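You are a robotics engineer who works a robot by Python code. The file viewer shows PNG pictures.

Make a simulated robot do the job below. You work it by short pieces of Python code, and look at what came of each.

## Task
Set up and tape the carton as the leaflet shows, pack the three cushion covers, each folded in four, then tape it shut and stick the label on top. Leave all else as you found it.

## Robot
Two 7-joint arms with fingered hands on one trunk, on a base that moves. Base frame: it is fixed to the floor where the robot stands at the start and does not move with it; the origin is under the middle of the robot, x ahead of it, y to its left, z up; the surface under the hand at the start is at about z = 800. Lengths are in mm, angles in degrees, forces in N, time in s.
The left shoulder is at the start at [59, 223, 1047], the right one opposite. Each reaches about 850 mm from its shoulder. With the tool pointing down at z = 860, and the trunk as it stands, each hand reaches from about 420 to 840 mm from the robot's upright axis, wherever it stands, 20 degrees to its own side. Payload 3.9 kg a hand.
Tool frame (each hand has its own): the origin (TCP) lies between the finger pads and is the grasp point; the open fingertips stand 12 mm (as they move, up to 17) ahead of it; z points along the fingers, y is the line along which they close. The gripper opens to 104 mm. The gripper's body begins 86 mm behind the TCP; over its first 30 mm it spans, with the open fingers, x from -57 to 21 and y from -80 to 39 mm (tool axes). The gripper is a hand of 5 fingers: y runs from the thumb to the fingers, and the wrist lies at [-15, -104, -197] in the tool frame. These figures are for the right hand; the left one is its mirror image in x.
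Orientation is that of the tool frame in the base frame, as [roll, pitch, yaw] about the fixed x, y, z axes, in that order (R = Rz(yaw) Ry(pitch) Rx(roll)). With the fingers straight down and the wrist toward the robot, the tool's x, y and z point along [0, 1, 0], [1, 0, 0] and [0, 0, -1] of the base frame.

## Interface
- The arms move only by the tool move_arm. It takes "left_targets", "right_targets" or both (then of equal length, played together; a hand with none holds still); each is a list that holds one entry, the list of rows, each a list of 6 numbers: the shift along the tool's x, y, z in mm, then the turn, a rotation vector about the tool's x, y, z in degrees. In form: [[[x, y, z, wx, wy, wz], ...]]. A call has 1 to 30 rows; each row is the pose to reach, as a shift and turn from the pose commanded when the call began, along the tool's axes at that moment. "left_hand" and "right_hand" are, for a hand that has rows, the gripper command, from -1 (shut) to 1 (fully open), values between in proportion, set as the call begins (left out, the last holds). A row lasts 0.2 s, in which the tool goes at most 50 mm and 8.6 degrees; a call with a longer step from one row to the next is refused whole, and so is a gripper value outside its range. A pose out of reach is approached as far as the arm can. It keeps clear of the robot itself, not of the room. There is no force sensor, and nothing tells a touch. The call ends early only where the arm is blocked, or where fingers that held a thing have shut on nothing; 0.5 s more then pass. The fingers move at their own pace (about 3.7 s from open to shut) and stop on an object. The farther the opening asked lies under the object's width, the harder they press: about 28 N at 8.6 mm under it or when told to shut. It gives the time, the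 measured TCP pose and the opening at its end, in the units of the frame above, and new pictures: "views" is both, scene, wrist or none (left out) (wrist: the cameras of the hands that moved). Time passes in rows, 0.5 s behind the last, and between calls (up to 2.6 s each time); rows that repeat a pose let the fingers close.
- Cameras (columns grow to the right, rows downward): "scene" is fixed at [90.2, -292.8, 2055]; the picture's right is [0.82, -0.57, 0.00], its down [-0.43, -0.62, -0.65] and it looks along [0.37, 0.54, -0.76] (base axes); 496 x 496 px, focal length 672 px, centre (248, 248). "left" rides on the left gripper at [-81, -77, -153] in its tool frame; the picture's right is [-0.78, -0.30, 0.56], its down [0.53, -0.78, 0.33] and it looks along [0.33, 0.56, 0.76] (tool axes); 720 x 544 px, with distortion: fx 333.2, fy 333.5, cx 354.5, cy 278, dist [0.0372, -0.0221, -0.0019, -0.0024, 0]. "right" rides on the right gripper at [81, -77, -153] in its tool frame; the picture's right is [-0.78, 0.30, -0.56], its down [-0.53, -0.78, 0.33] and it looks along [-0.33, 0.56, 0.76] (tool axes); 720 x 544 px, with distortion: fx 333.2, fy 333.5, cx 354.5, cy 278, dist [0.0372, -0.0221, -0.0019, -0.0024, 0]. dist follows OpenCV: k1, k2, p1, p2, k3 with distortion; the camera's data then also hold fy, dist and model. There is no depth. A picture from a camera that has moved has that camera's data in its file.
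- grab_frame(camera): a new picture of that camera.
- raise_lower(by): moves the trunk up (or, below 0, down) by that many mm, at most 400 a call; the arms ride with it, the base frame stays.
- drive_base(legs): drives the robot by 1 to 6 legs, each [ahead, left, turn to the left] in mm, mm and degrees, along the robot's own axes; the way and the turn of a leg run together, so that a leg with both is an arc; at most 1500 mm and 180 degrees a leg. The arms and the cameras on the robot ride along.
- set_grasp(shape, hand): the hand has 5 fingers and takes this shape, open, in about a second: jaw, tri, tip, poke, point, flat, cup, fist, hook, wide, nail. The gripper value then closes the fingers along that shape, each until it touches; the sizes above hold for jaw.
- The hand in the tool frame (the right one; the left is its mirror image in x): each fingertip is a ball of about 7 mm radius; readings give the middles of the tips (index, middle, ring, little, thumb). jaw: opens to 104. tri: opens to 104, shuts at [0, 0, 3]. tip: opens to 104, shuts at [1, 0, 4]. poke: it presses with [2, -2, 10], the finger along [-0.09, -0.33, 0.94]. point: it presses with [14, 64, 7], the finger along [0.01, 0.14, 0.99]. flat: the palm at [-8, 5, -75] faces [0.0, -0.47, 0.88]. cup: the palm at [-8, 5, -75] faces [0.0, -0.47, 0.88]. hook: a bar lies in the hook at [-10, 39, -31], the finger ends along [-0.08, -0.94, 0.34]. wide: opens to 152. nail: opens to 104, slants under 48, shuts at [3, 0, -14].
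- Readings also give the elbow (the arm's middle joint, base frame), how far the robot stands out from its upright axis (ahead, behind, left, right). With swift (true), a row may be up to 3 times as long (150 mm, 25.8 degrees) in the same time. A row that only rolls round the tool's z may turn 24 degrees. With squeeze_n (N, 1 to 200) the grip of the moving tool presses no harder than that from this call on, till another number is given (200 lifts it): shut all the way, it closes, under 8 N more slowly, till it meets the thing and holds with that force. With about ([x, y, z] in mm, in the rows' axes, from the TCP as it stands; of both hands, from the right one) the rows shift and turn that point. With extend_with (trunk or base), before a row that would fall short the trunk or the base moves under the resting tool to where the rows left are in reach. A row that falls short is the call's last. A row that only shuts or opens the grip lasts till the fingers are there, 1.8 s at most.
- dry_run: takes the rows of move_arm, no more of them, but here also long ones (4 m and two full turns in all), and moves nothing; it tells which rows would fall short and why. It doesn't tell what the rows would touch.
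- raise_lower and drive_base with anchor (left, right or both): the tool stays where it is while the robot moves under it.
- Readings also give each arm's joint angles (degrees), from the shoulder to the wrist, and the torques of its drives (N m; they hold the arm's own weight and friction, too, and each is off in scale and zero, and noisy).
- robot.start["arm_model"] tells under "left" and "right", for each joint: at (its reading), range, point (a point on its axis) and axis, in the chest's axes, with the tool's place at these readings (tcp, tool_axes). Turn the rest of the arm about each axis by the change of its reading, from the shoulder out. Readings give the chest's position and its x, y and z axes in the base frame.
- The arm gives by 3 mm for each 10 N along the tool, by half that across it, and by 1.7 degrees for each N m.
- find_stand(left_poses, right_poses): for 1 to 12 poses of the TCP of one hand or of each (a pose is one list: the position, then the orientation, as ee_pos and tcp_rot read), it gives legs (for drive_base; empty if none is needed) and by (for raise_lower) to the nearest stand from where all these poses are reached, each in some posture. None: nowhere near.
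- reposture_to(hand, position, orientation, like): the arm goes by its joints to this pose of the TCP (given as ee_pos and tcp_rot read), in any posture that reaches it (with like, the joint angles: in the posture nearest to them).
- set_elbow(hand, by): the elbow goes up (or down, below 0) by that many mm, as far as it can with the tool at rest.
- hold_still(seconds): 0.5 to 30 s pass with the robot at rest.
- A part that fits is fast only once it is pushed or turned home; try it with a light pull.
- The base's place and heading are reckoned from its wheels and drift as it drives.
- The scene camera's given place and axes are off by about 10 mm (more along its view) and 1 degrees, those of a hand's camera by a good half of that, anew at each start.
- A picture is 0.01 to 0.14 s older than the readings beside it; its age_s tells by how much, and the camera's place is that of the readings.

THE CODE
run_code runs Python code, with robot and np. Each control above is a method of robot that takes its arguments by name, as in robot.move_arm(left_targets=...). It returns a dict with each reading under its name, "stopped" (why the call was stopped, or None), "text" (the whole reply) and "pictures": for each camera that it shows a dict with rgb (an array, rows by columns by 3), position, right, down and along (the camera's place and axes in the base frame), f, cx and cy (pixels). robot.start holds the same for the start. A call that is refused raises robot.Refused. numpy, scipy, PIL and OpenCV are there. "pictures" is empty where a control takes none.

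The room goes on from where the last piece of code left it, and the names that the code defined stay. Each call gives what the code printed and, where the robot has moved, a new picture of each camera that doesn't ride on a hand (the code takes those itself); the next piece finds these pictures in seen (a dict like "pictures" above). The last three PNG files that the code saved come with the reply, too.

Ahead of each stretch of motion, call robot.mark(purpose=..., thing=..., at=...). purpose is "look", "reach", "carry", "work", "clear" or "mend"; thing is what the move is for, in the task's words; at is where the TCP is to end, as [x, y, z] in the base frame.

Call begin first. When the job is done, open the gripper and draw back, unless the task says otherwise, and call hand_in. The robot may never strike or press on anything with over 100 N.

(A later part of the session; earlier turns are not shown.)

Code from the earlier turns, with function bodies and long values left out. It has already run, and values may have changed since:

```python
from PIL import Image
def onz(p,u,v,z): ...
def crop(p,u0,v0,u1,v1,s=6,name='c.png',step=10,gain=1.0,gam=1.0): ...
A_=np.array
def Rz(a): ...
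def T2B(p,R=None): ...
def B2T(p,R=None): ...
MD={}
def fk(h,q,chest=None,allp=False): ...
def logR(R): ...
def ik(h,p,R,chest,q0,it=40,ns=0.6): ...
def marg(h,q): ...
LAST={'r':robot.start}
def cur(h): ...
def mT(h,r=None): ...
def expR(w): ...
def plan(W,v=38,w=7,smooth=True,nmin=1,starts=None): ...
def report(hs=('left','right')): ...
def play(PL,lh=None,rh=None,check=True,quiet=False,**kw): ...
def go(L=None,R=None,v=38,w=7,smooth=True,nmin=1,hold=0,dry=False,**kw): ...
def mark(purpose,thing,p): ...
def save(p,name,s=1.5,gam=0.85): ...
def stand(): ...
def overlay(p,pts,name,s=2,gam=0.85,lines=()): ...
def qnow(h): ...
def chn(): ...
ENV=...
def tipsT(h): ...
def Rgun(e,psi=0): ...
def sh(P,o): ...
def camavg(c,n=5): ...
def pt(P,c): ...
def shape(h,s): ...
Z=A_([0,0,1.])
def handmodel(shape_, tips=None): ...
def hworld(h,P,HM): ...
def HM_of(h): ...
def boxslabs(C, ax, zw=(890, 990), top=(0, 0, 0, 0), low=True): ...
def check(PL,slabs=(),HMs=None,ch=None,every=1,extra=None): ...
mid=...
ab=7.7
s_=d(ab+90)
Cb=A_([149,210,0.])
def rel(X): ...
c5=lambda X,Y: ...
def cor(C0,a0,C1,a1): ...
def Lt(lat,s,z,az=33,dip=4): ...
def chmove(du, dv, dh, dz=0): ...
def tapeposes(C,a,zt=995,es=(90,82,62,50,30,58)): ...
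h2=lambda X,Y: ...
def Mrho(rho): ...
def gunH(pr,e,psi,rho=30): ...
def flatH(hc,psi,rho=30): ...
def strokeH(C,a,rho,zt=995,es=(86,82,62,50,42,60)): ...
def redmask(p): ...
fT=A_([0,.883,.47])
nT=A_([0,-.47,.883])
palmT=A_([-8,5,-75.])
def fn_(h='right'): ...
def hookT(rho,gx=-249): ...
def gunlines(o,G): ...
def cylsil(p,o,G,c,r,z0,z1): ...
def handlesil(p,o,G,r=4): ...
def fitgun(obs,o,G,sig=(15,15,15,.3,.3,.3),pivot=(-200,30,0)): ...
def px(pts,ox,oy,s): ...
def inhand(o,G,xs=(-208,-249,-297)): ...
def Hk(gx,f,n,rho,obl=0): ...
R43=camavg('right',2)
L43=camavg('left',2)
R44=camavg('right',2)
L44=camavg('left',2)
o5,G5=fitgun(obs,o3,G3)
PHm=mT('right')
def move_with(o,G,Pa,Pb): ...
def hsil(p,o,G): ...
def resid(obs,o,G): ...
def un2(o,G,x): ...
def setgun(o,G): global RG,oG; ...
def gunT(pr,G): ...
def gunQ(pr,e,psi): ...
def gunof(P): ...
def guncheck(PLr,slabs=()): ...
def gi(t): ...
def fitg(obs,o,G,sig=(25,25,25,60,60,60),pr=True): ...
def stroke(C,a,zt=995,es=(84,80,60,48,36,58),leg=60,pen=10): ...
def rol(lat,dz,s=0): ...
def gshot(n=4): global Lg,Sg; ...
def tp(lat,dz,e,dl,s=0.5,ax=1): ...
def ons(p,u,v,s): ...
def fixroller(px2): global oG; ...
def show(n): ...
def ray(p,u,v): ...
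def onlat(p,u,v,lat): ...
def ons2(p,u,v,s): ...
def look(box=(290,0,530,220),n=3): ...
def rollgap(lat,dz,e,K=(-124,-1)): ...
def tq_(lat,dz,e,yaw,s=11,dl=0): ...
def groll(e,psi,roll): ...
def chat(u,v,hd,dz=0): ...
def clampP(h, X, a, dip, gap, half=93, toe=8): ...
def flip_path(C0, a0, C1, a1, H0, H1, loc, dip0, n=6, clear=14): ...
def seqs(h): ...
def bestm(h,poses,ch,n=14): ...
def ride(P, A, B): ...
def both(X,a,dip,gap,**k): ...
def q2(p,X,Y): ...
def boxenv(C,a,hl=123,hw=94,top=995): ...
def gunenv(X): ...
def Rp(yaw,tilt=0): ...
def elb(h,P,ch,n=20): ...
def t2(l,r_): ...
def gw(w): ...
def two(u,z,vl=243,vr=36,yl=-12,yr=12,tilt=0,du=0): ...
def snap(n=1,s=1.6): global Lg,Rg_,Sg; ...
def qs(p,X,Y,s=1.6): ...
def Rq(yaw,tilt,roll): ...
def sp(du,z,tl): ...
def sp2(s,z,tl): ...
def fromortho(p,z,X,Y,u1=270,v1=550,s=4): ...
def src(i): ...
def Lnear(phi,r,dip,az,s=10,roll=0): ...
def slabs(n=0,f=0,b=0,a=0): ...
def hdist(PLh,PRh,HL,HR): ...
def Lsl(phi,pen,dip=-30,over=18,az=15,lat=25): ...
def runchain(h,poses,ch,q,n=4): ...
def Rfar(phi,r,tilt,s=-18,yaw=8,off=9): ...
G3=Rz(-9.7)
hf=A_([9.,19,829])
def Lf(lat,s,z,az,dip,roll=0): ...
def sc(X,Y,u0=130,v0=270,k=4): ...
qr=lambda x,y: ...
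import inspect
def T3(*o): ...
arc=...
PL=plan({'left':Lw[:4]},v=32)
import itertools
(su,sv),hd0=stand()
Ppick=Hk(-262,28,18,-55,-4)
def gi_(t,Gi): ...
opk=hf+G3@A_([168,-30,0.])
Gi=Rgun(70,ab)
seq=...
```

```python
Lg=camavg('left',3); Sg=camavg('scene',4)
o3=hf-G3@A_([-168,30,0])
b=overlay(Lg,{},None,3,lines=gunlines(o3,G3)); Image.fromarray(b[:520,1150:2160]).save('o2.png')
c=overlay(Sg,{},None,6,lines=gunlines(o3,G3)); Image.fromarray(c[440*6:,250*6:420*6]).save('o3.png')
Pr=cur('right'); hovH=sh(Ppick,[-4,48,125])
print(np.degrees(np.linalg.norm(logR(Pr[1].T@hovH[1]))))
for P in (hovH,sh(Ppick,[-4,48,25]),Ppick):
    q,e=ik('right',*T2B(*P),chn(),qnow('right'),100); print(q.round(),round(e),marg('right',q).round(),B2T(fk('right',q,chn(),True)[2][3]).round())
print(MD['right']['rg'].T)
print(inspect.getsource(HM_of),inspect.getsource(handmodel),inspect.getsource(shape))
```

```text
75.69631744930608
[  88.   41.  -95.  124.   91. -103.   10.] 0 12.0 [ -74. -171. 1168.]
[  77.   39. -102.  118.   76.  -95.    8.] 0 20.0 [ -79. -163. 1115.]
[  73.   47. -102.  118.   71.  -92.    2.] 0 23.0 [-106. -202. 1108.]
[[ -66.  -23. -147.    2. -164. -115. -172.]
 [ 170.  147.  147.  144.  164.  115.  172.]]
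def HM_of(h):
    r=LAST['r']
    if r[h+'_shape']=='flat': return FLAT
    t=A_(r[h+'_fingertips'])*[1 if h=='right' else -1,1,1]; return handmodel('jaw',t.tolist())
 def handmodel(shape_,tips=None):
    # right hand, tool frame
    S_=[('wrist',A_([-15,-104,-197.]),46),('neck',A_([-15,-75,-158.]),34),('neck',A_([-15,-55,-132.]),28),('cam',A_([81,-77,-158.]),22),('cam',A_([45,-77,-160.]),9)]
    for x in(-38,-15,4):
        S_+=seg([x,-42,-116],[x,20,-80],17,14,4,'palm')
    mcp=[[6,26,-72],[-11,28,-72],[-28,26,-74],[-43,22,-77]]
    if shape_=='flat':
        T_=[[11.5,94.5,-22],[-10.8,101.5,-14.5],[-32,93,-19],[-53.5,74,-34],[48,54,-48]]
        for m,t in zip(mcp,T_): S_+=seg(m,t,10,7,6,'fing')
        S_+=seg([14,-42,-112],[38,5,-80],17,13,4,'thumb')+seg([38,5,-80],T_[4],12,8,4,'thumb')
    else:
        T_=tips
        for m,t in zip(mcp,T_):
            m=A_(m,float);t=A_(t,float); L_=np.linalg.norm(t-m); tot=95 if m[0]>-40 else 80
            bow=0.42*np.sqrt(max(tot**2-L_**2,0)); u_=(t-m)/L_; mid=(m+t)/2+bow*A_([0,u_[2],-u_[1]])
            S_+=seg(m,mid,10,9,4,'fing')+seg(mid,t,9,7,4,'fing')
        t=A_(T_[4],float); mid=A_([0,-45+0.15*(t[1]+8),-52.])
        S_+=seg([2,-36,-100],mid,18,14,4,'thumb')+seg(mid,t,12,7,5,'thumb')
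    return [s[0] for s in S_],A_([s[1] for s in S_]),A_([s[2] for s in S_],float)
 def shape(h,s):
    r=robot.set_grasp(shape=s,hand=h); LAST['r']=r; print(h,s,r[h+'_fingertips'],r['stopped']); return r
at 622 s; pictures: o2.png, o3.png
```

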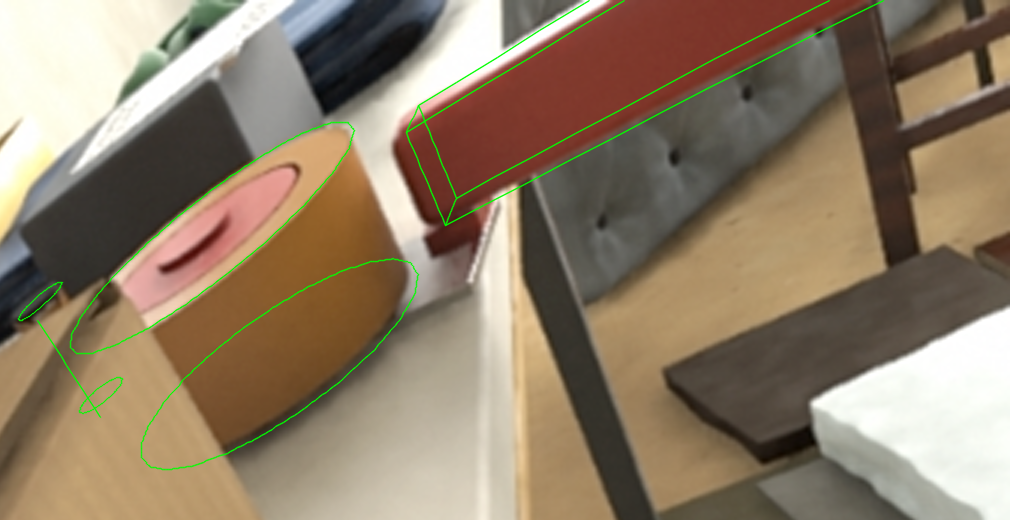

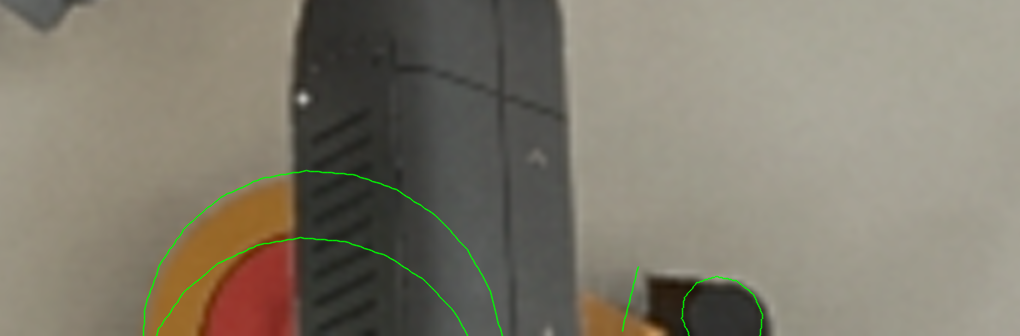

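```python
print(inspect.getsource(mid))
hovH=sh(Hk(-262,28,18,-42,-4),[4,50,85])
Rw=[sh(Pr,32*Z-8*s_),mid('right',hovH,50*Z,0.55),hovH]
slC=boxslabs(Cb,ab,(902,901),(90,90,90,90))
PL=plan({'right':Rw},v=38,w=7.5); Lp=sh(cur('left'),-2.5*Z); PL['left']=[Lp]*len(PL['right'])
check(PL,slC)
go(R=Rw,dry=True);
```

```text
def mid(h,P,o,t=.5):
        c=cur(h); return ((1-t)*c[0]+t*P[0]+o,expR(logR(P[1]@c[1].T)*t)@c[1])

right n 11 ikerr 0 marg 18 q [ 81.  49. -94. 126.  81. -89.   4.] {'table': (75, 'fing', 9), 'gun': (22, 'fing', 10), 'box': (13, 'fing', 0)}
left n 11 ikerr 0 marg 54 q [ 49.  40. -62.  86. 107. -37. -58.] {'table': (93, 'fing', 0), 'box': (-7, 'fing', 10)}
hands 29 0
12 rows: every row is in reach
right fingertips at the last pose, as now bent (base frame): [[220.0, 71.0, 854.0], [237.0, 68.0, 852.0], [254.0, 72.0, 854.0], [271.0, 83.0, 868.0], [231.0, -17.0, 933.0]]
at 622 s; pictures: scene
```

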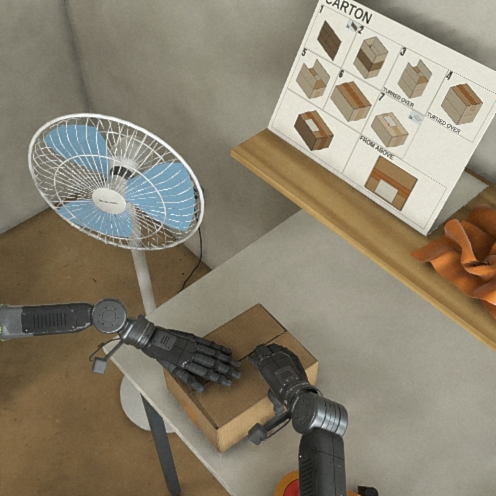

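```python
mark('reach','tape gun',Ppick[0])
play(PL)
shape('right','hook'); fn_()
print(rel(tipsT('left')))
Rg_=camavg('right',3); Lg=camavg('left',2); Sg=camavg('scene',3)
overlay(Rg_,{},'r.png',1.6,lines=gunlines(o3,G3)); overlay(Lg,{},'l.png',1.6,lines=gunlines(o3,G3)); save(Sg,'s.png',2)
```

```text
R p [-98.3  40.6 894.6] dp [-0.7  0.2 -0.1] dr [-0.1 -0.2  0.1] w 100.7 q [ 81.  49. -94. 126.  81. -89.   4.] tq [10.6  0.5  6.6  0.9  0.3  0.2 -0.1]
L p [ 84.8 345.3 849.2] dp [ 1.  -1.8  4. ] dr [-0.5 -0.5 -0. ] w 0.0 q [ 52.  40. -66.  86. 111. -35. -59.] tq [11.2  4.   4.1  1.7 -0.2 -0.2 -0.1]
right hook [[8.3, 33.8, -16.6], [-11.4, 38.1, -9.7], [-27.9, 34.1, -13.8], [-46.7, 24.6, -27.0], [48.7, 48.5, -42.3]] None
x,f,n [[8.0, 53.0, 38.0], [-11.0, 60.0, 42.0], [-28.0, 54.0, 40.0], [-47.0, 40.0, 33.0], [49.0, 54.0, 8.0]] w 40.0
[[-49. -32. 916.]
 [-23. -28. 913.]
 [-10.  -7. 913.]
 [ -5.  25. 915.]
 [-97.  -8. 916.]]
at 626 s; pictures: scene, r.png, l.png, s.png
```

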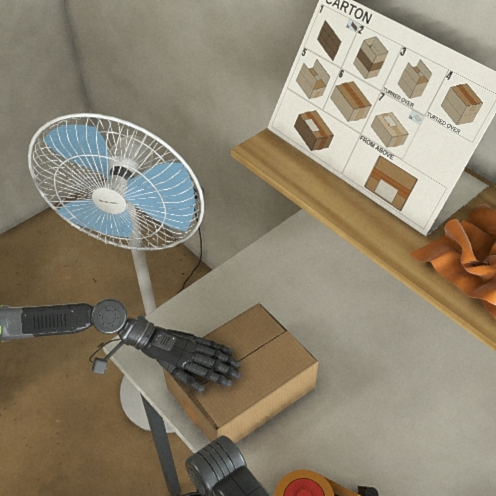

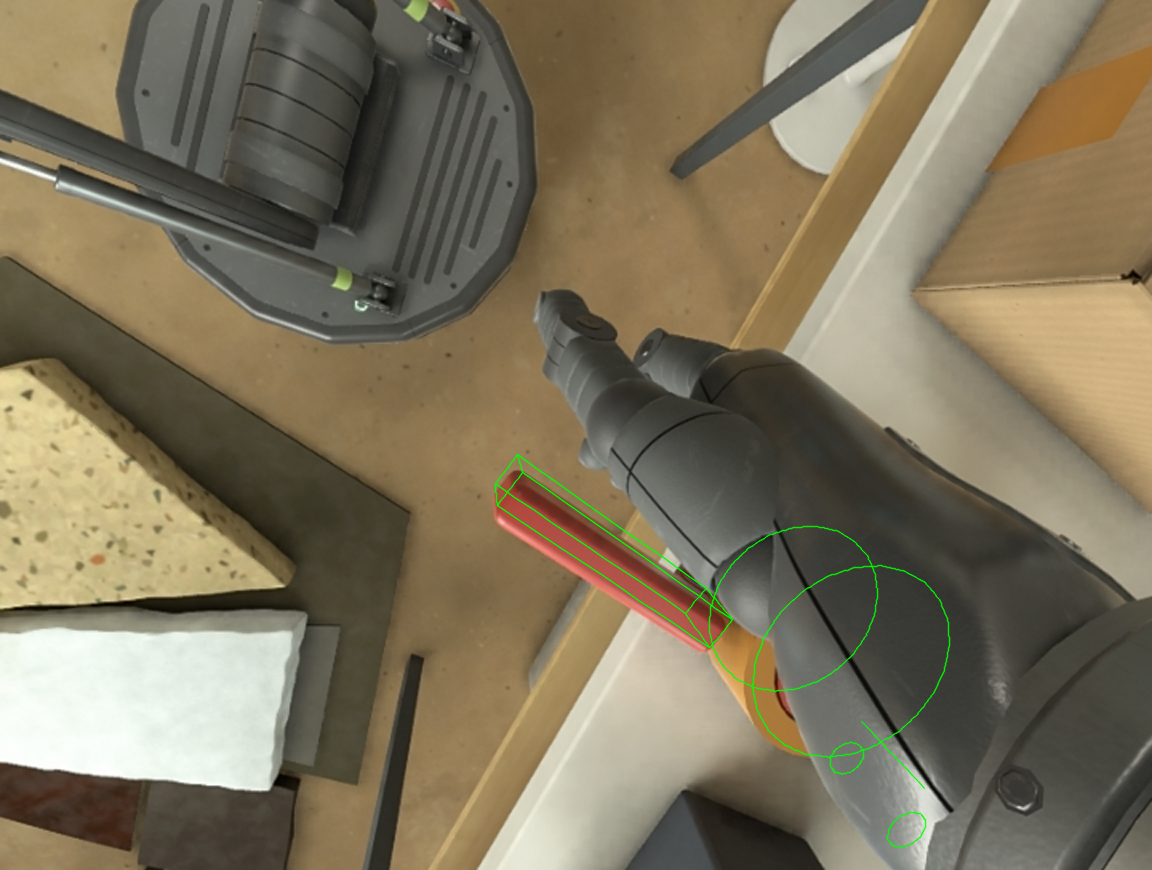

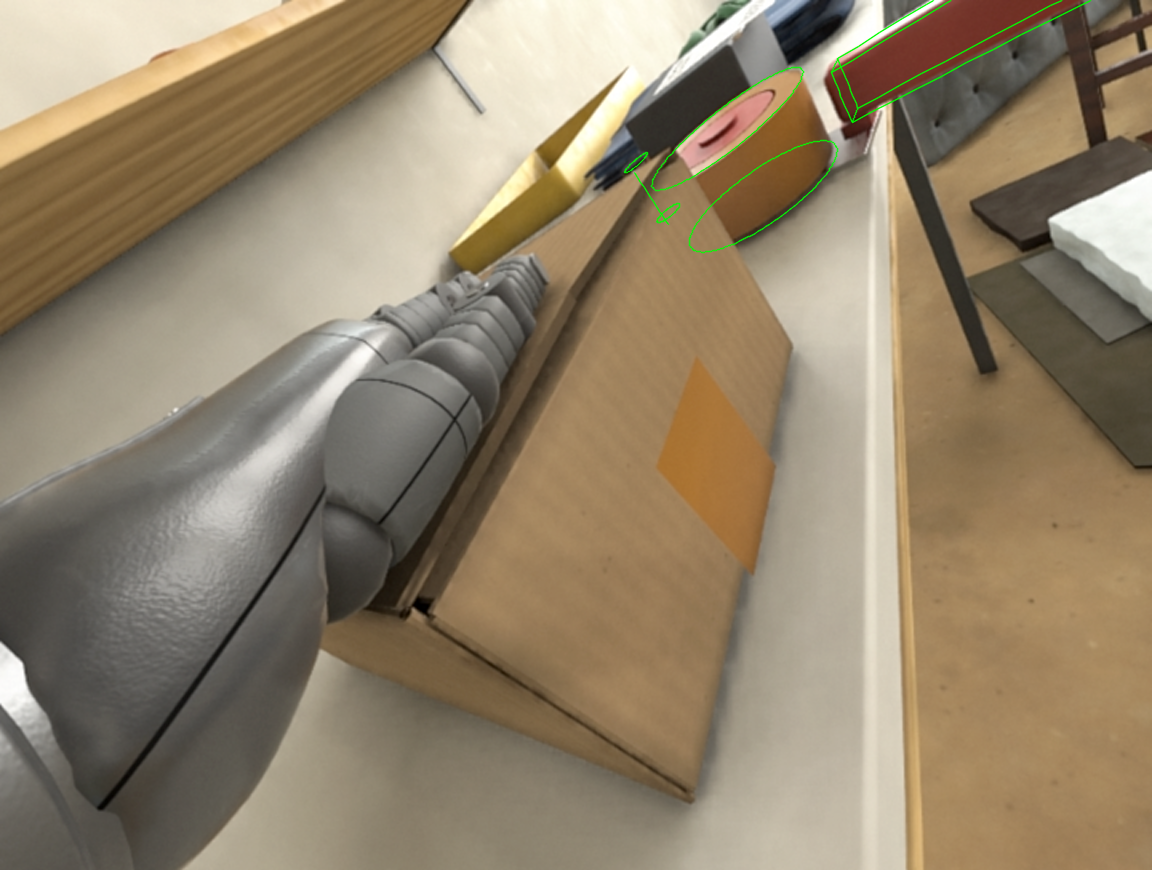

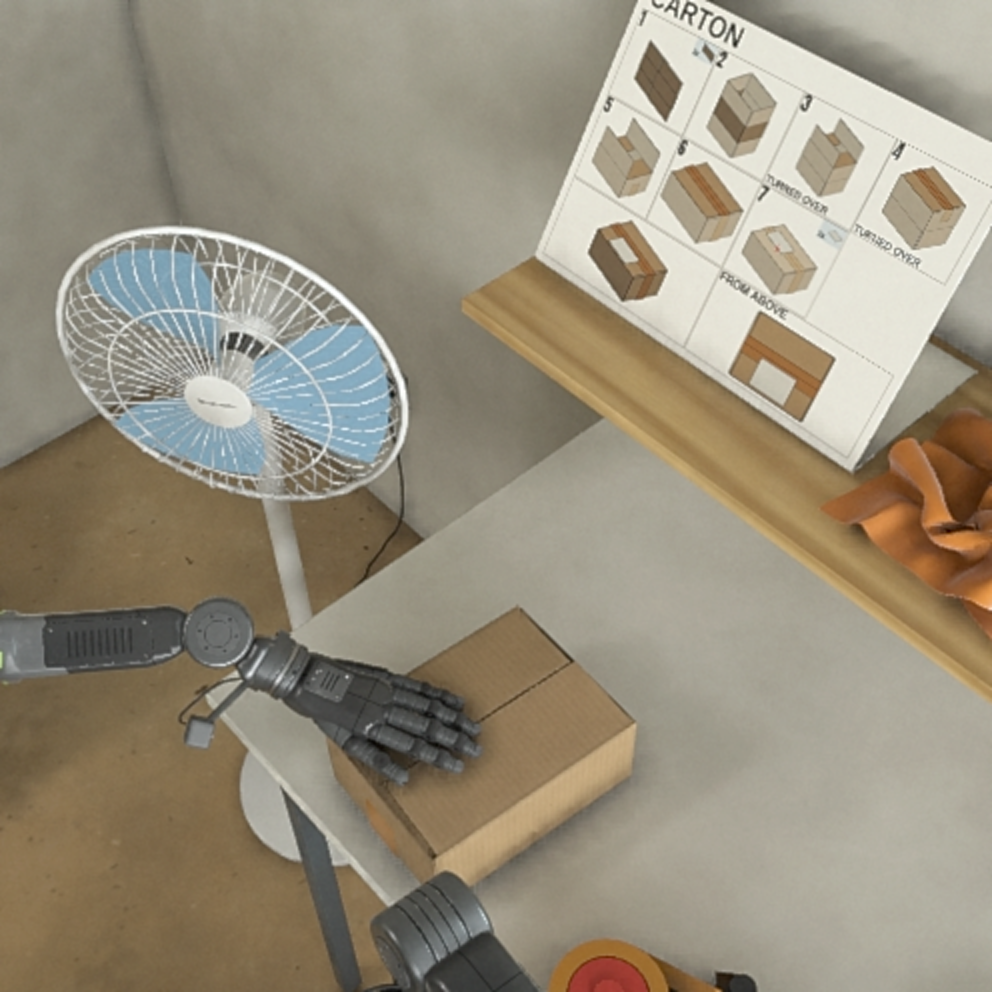

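```python
G3=Rz(-9.3); hf=A_([8.5,15.5,829]); o3=hf-G3@A_([-168,30,0])
inhand(o3,G3,(-217,-262,-297))
Rw=[Hk(-262,-12,68,-46,-4),Hk(-262,10,56,-49,-4),Hk(-262,14,40,-50,-4),Hk(-262,19,26,-51,-4),Hk(-262,24,20.5,-53,-4)]
PL=plan({'right':Rw},v=20,w=6); check(PL,slC)
def hclear(P):
    X=hworld('right',P,HM_of('right')); r_=HM_of('right')[2]; Y=(X-o3)@G3
    dd=np.linalg.norm(np.maximum(abs(Y-[-230,30,0])-[66,10,16],0),axis=1)-r_; j=dd.argmin(); return round(dd[j]),HM_of('right')[0][j],j
print([hclear(P) for P in PL['right']])
```

```text
handle x,f,n [[-64.3, 85.8, 98.4], [-19.4, 88.8, 98.6], [15.5, 91.2, 98.8]]
rho -41.9
right n 10 ikerr 0 marg 19 q [  74.   48. -104.  118.   70.  -89.    1.] {'table': (31, 'fing', 5), 'gun': (-20, 'thumb', 8)}
[(32, 'fing', np.int64(32)), (27, 'fing', np.int64(32)), (27, 'fing', np.int64(32)), (26, 'thumb', np.int64(54)), (12, 'thumb', np.int64(52)), (0, 'thumb', np.int64(52)), (5, 'thumb', np.int64(54)), (-4, 'thumb', np.int64(54)), (-10, 'thumb', np.int64(55)), (-10, 'thumb', np.int64(55))]
at 626 s; pictures: none, as the robot has not moved
```

```python
Rw=[Hk(-262,48,80,-45,-4),Hk(-262,19,65,-48,-4),Hk(-262,14,42,-50,-4),Hk(-262,19,26,-51,-4),Hk(-262,24,20.5,-53,-4)]
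PL=plan({'right':Rw},v=20,w=6); check(PL,slC)
def hclear(P):
    HM=HM_of('right'); ok=A_([n!='thumb' for n in HM[0]]); X=hworld('right',P,HM)[ok]; r_=HM[2][ok]; Y=(X-o3)@G3
    dd=np.linalg.norm(np.maximum(abs(Y-[-230,30,0])-[66,10,16],0),axis=1)-r_; j=dd.argmin(); return round(dd[j]),int(j)
print([hclear(P) for P in PL['right']])
mark('reach','tape gun',Ppick[0])
play(PL); fn_()
Rg_=camavg('right',3); Lg=camavg('left',2); Sg=camavg('scene',3)
overlay(Rg_,{},'r.png',1.6,lines=gunlines(o3,G3))
b=overlay(Lg,{},None,3,lines=gunlines(o3,G3)); Image.fromarray(b[:520,1150:2160]).save('o2.png')
```

```text
right n 8 ikerr 0 marg 20 q [  75.   48. -104.  118.   71.  -89.    1.] {'table': (33, 'fing', 4), 'gun': (-19, 'thumb', 6)}
[(32, 32), (25, 32), (23, 32), (20, 32), (17, 48), (5, 48), (1, 48), (-3, 48)]
R p [-102.4  -13.4  815.2] dp [-0.3  0.1 -0.3] dr [ 0.1 -0.1 -0.2] w 39.9 q [  74.   48. -103.  119.   70.  -89.    1.] tq [10.4  1.6  6.2  1.8  0.2 -0.2 -0.1]
x,f,n [[8.0, 53.0, 39.0], [-11.0, 59.0, 42.0], [-29.0, 51.0, 41.0], [-47.0, 35.0, 32.0], [49.0, 53.0, 9.0]] w 39.9
at 629 s; pictures: scene, r.png, o2.png
```

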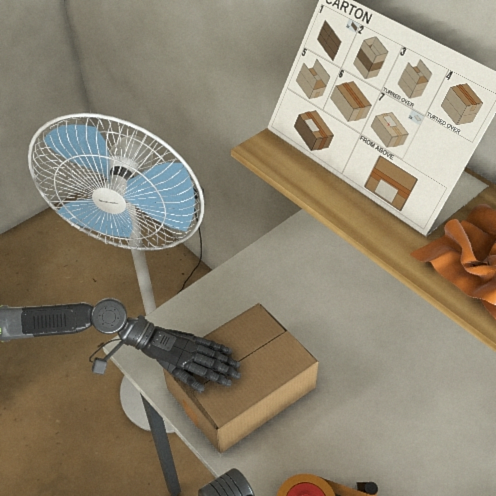

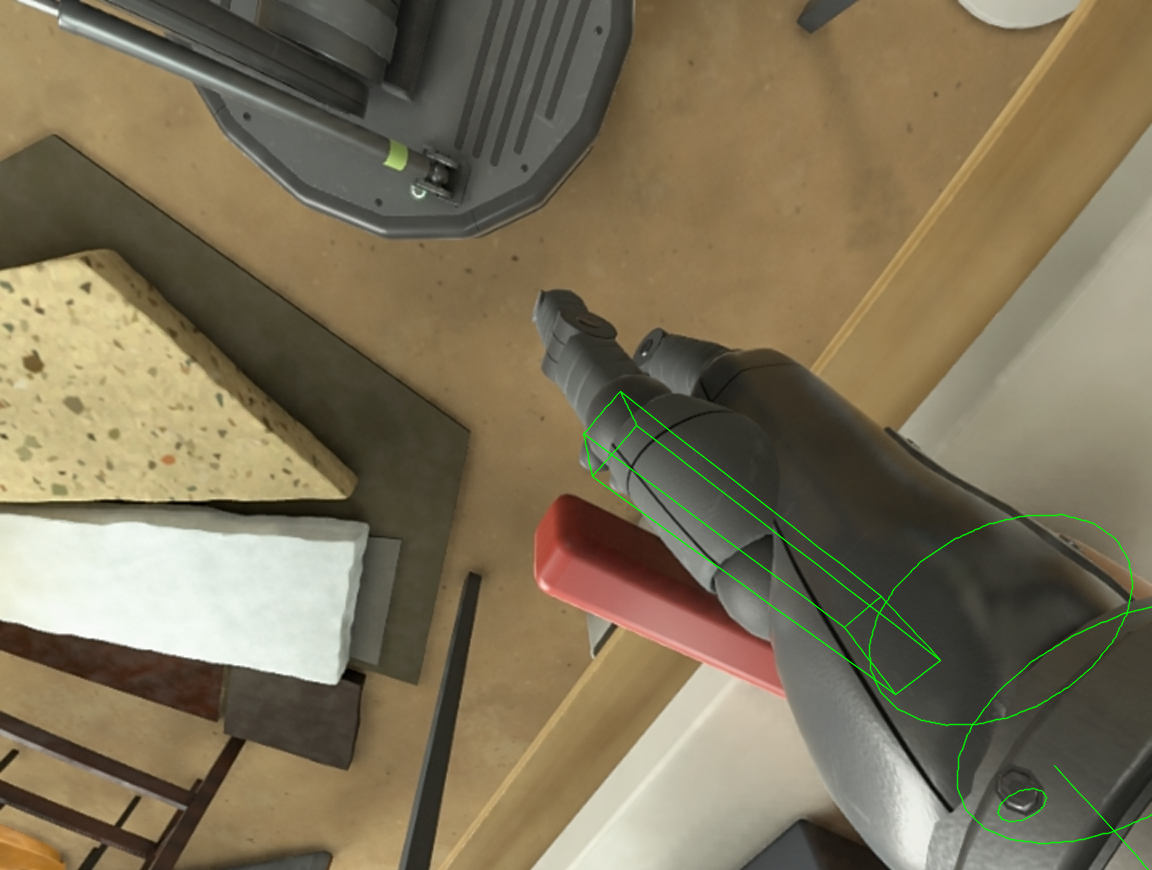

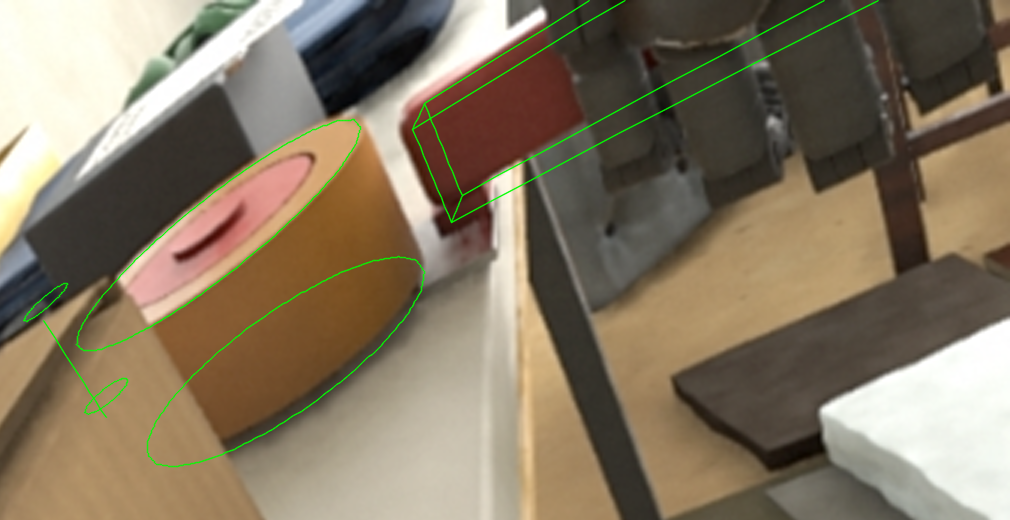

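```python
knob=onz(Sg,305.5,495,858); 
c=overlay(Sg,{},None,8,lines=gunlines(o3,G3)); Image.fromarray(c[450*8:,260*8:400*8]).save('o3.png')
# handle top-face edges in right cam
a1=onz(*qs(Rg_,547,592),843); a2=onz(*qs(Rg_,783,696),843)
b1=onz(*qs(Rg_,572,494),815); b2=onz(*qs(Rg_,640,527),815)
print(a1,a2,b1,b2, np.degrees(np.arctan2(a2[1]-a1[1],a2[0]-a1[0])))
for a,(hu,hv) in ((2,(7,5)),(4,(7,3))):
    Gx=Rz(a); ox=A_([hu,hv,829.])-Gx@A_([-168,30,0])
    im=overlay(Rg_,{},None,2,lines=gunlines(ox,Gx)); Image.fromarray(im[520:1000,600:1200]).save('t%d.png'%a)
```

```text
[-112.22  -12.07  843.  ] [-23.72 -12.31 843.  ] [-113.35    7.65  815.  ] [-86.53   7.65 815.  ] -0.1561084866490274
at 629 s; pictures: o3.png, t2.png, t4.png
```

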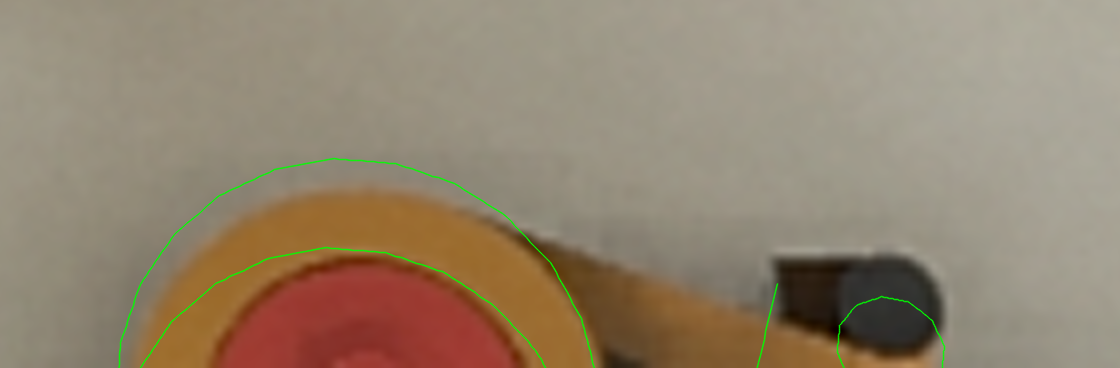

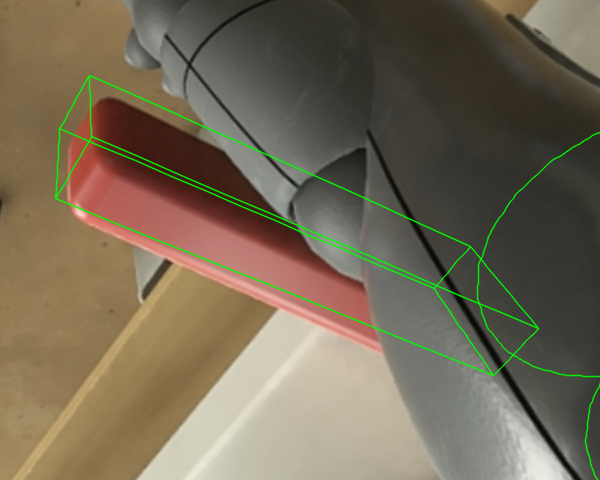

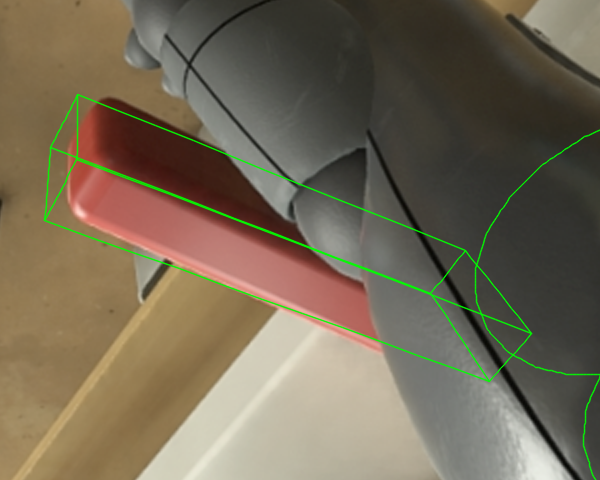

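```python
G3=Rz(0); hf=A_([11,-2.2,829]); o3=hf-G3@A_([-168,30,0])
print(tipsT('right').round()); inhand(o3,G3,(-217,-262,-297))
tips0=A_([[8.3, 33.8, -16.6], [-11.4, 38.1, -9.7], [-27.9, 34.1, -13.8], [-46.7, 24.6, -27.0], [48.7, 48.5, -42.3]])
for a in ((8,52,-46),(8,40,-45),(10,28,-45),(16,21,-47),(24,19.5,-50),(28,18,-55)):
    P=Hk(-262,*a,-4); print(a,(P[0]+tips0@P[1].T).round()[[0,3]].tolist(),hclear(P),P[0].round())
```

```text
[[-106.   21.  799.]
 [ -88.   15.  791.]
 [ -70.   13.  797.]
 [ -50.   16.  813.]
 [-142.   56.  806.]]
handle x,f,n [[-60.8, 16.4, 44.9], [-16.4, 18.3, 52.3], [18.1, 19.8, 58.0]]
rho -52.9
(8, 52, -46) [[-104.0, 23.0, 791.0], [-49.0, 25.0, 801.0]] (12, 48) [-95. -12. 803.]
(8, 40, -45) [[-104.0, 12.0, 788.0], [-49.0, 14.0, 798.0]] (5, 48) [-95. -23. 800.]
(10, 28, -45) [[-104.0, 0.0, 786.0], [-48.0, 2.0, 797.0]] (5, 48) [-94. -35. 798.]
(16, 21, -47) [[-104.0, -9.0, 790.0], [-48.0, -7.0, 800.0]] (1, 48) [-94. -44. 803.]
(24, 19.5, -50) [[-103.0, -15.0, 798.0], [-47.0, -12.0, 808.0]] (-7, 48) [-93. -49. 813.]
(28, 18, -55) [[-103.0, -19.0, 803.0], [-47.0, -15.0, 813.0]] (-8, 47) [-93. -52. 821.]
at 629 s; pictures: none, as the robot has not moved
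```

```python
Rw=[Hk(-262,9,49,-48,-4),Hk(-262,8,38,-45,-4),Hk(-262,10,28,-45,-4),Hk(-262,15,21,-47,-4),Hk(-262,22,19.5,-50,-4)]
mark('mend','tape gun, nudged by the little finger',Rw[-1][0])
go(R=Rw,v=13,w=6); fn_()
Rg_=camavg('right',3); Lg=camavg('left',2); Sg=camavg('scene',3)
overlay(Rg_,{},'r.png',1.6,lines=gunlines(o3,G3))
b=overlay(Lg,{},None,3,lines=gunlines(o3,G3)); Image.fromarray(b[:520,1150:2160]).save('o2.png')
c=overlay(Sg,{},None,8,lines=gunlines(o3,G3)); Image.fromarray(c[450*8:,260*8:400*8]).save('o3.png')
```

```text
R p [-93.1 -49.2 810.7] dp [ 0.4 -0.7 -0.2] dr [ 0.1  0.2 -0.1] w 39.9 q [  74.   56. -104.  121.   66.  -85.  -13.] tq [ 9.8  1.6  6.2  2.   0.2 -0.2 -0.1]
x,f,n [[8.0, 53.0, 39.0], [-11.0, 59.0, 42.0], [-29.0, 51.0, 41.0], [-47.0, 36.0, 31.0], [50.0, 54.0, 10.0]] w 39.9
at 631 s; pictures: scene, r.png, o2.png, o3.png
```

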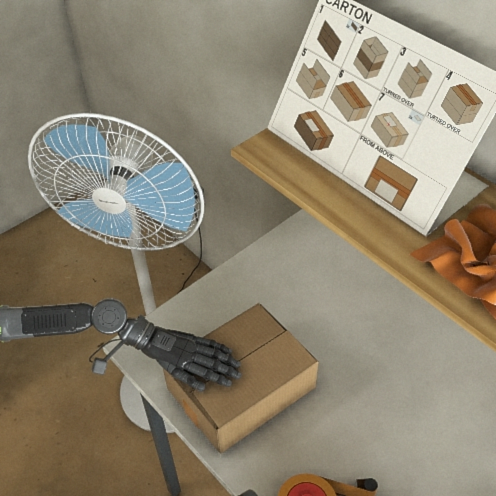

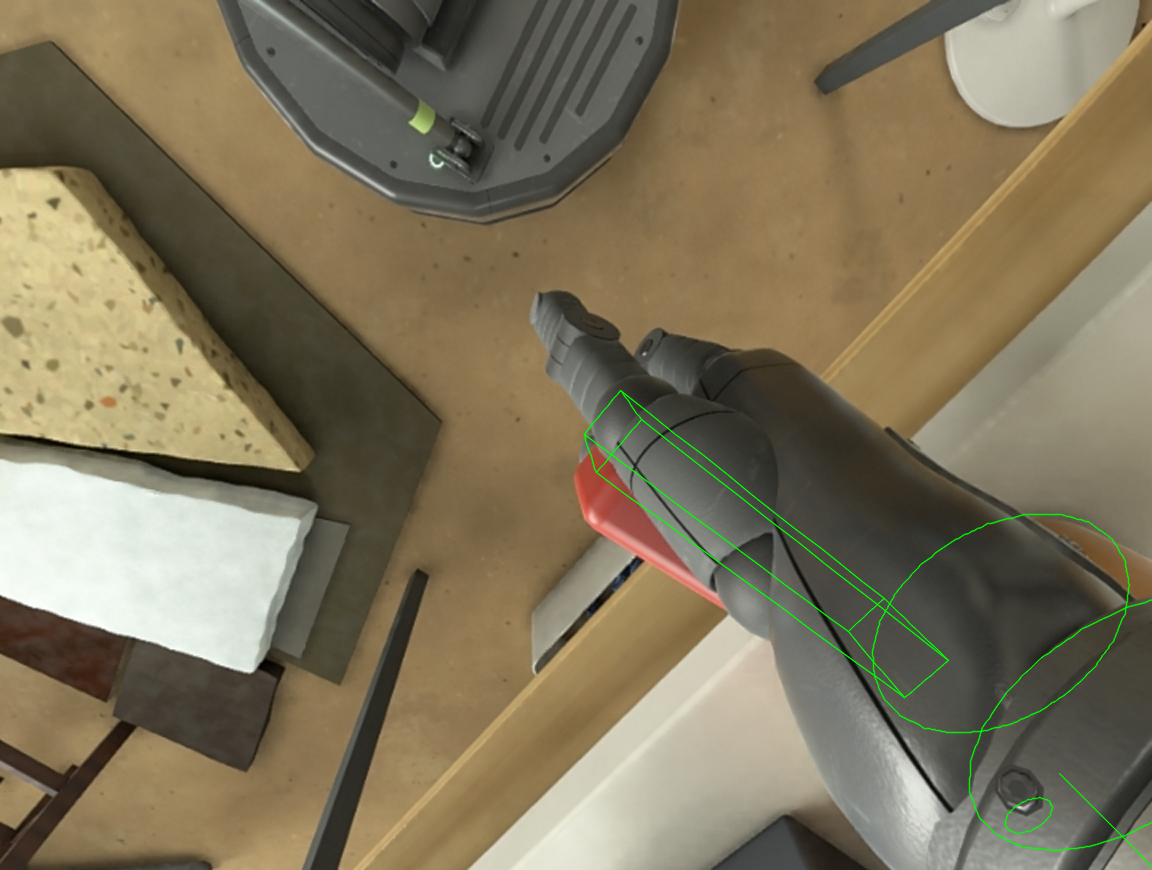

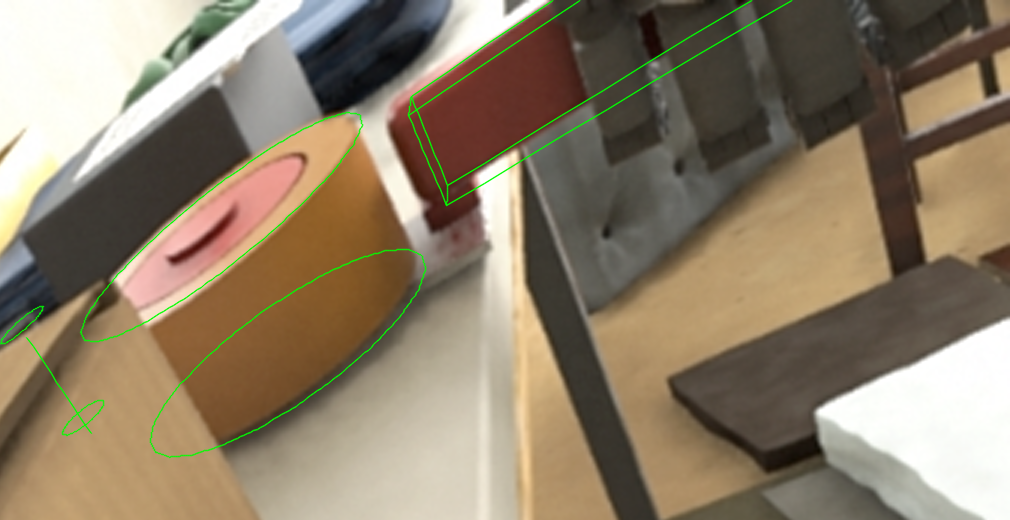

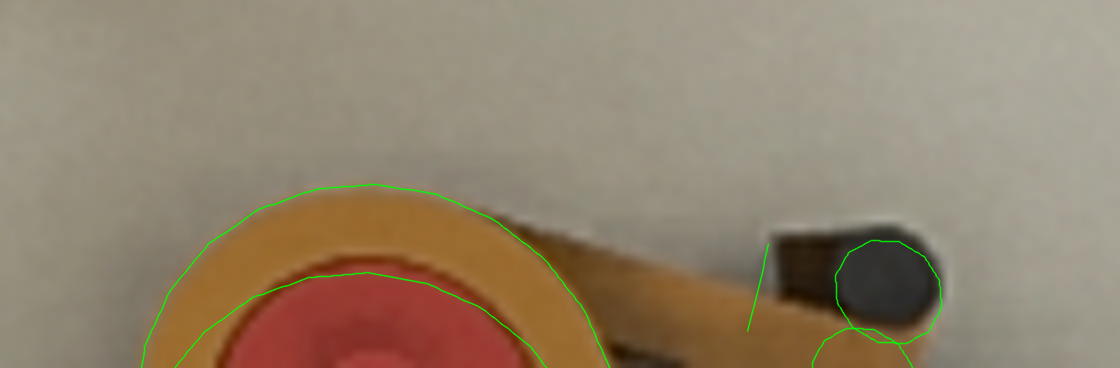

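```python
a1=onz(*qs(Rg_,592,527),843); a2=onz(*qs(Rg_,725,611),843)
print(a1,a2,np.degrees(np.arctan2(a2[1]-a1[1],a2[0]-a1[0])))
Gx=Rz(3.5); hx=A_([13,-5,829.]); ox=hx-Gx@A_([-168,30,0])
im=overlay(Rg_,{},None,3,lines=gunlines(ox,Gx)); Image.fromarray(im[600:1300,950:1600]).save('t2.png')
inhand(ox,Gx,(-217,-262,-297)); print(tipsT('right').round())
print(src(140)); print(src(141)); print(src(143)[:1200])
```

```text
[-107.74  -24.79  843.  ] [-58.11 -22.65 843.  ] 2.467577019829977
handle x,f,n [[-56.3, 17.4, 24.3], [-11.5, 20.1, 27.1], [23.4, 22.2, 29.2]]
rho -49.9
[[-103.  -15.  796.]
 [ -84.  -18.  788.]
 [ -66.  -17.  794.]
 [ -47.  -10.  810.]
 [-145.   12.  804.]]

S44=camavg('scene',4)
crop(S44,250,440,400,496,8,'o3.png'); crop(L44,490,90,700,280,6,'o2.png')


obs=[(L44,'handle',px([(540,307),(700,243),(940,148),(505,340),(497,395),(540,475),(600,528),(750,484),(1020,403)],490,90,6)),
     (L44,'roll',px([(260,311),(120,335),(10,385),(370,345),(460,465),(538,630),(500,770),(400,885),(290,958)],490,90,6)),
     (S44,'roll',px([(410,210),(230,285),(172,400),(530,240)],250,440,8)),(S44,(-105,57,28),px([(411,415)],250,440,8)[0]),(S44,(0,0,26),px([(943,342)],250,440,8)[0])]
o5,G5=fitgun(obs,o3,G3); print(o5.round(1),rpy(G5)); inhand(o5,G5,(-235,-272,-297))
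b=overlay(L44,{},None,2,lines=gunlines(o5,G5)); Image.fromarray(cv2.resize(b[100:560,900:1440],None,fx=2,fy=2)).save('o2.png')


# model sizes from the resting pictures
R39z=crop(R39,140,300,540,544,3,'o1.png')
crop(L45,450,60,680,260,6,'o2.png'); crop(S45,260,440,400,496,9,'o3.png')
at 631 s; pictures: t2.png
```

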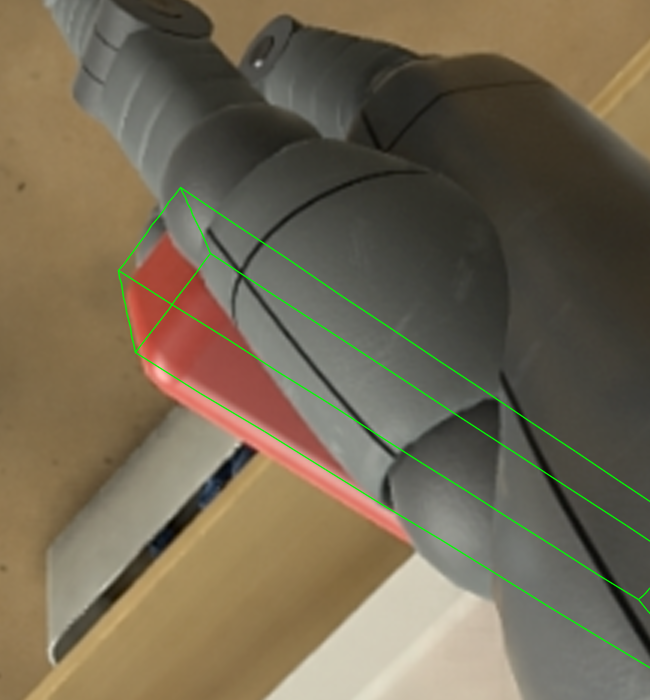

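```python
G3=Rz(2.8); hf=A_([14,-9,829]); o3=hf-G3@A_([-168,30,0]); inhand(o3,G3,(-217,-262,-297))
Rw=[Hk(-262,22,24,-53,-4),Hk(-262,24,19,-55,-4)]
mark('reach','tape gun',Rw[-1][0])
go(R=Rw,v=6,w=6); fn_()
Rg_=camavg('right',3); Lg=camavg('left',2); Sg=camavg('scene',3)
im=overlay(Rg_,{},None,3,lines=gunlines(o3,G3)); Image.fromarray(im[600:1300,950:1600]).save('t2.png')
b=overlay(Lg,{},None,3,lines=gunlines(o3,G3)); Image.fromarray(b[:520,1150:2160]).save('o2.png')
c=overlay(Sg,{},None,8,lines=gunlines(o3,G3)); Image.fromarray(c[450*8:,260*8:400*8]).save('o3.png')
```

```text
handle x,f,n [[-57.3, 16.6, 27.7], [-12.4, 19.4, 29.9], [22.5, 21.6, 31.6]]
rho -49.9
R p [-87.6 -62.9 816.3] dp [ 0.4 -0.4 -0.6] dr [-0.  -0.3 -0. ] w 39.9 q [  74.   55. -106.  121.   64.  -89.  -14.] tq [ 9.1  0.9  5.3  2.5  0.2 -0.3 -0.1]
x,f,n [[8.0, 53.0, 39.0], [-11.0, 59.0, 42.0], [-29.0, 51.0, 41.0], [-45.0, 36.0, 32.0], [50.0, 54.0, 10.0]] w 39.9
at 632 s; pictures: scene, t2.png, o2.png, o3.png
```

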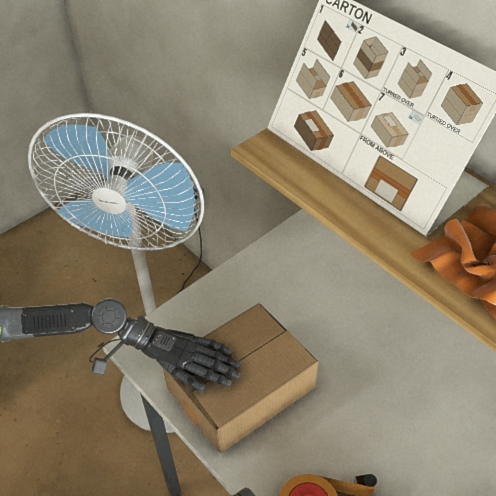

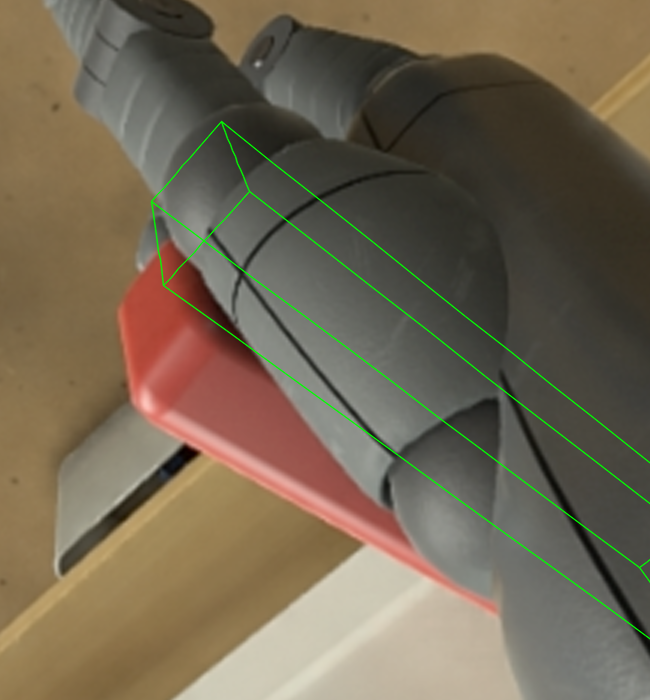

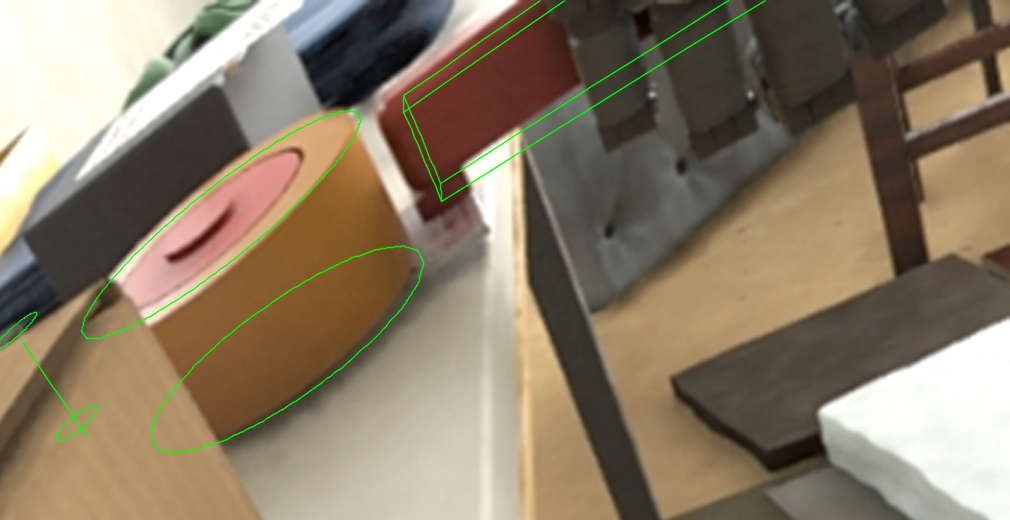

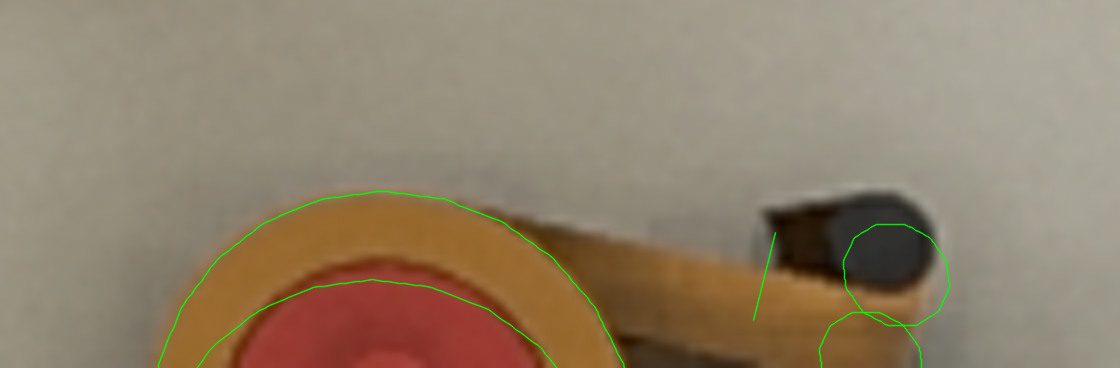

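```python
cc=lambda X,Y:(Rg_,(X+950+.5)/3-.5,(Y+600+.5)/3-.5)
for z in (843,847,851):
    a1=onz(*cc(150,421),z); a2=onz(*cc(498,614),z-1.5); print(z,a1.round(1),a2.round(1),np.degrees(np.arctan2(a2[1]-a1[1],a2[0]-a1[0])).round(1))
print('roller',onz(Sg,260+882/8,450+243/8,855),'roll top',onz(Sg,260+385/8,450+192/8,855))
print(tipsT('right').round())
# old grip in hand
p,R=mT('right'); o_,G_=gunof((p,R)); inhand(o_,G_,(-217,-262,-297))
crop(Lg,480,0,720,130,4.5,'c.png',20,gam=0.7)
```

```text
843 [-99.5 -43.2 843. ] [-27.6 -33.8 841.5] 7.5
847 [-101.5  -41.4  847. ] [-31.8 -32.2 845.5] 7.5
851 [-103.5  -39.5  851. ] [-36.  -30.7 849.5] 7.4
roller [186.32 -25.01 855.  ] roll top [111.99  58.76 855.  ]
[[ -99.  -31.  799.]
 [ -80.  -33.  791.]
 [ -62.  -31.  798.]
 [ -44.  -24.  813.]
 [-142.   -5.  804.]]
handle x,f,n [[-64.2, -4.8, 11.0], [-19.3, -4.7, 7.8], [15.6, -4.6, 5.2]]
rho -36.9
at 632 s; pictures: c.png
```

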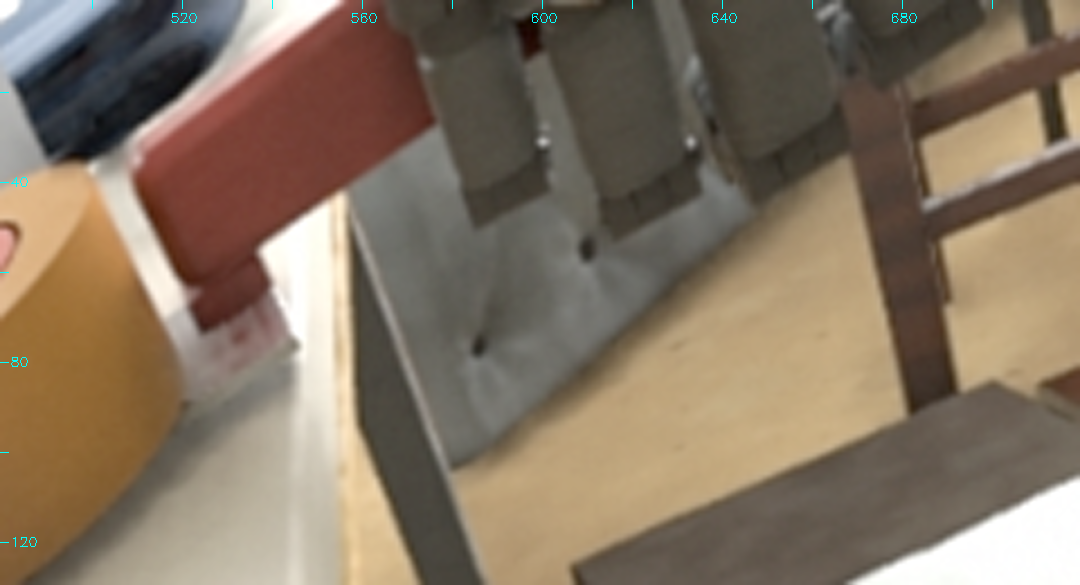

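```python
def inh(P,o,G,xs=(-217,-262,-297)):
    p,R=P; X=(A_([o+G@A_([x,30,0]) for x in xs])-p)@R-palmT*[0,1,1]; dn=-G[:,2]@R
    print('handle x,f,n',np.c_[X[:,0],X@fT,X@nT].round(1).tolist(),'rho',np.degrees(np.arctan2(-dn[1],dn[2])).round(1))
try: inh(PHm,o5,G5)
except Exception as e: print(e)
for nme in ('R43','R44','R45'):
    if nme in globals(): print(nme)
a=crop(R43,300,170,520,420,3,None); b=crop(R44,300,170,520,420,3,None); c=crop(Rg_,300,170,520,420,3,None)
Image.fromarray(np.hstack([a,b,c])).save('c.png')
a=crop(L43,480,60,720,280,3,None); b=crop(L44,480,60,720,280,3,None)
Image.fromarray(np.hstack([a,b])).save('c2.png')
```

```text
handle x,f,n [[-60.5, 5.2, 1.2], [-15.7, 5.4, -3.0], [19.1, 5.5, -6.2]] rho -41.0
R43
R44
R45
at 632 s; pictures: c.png, c2.png
```

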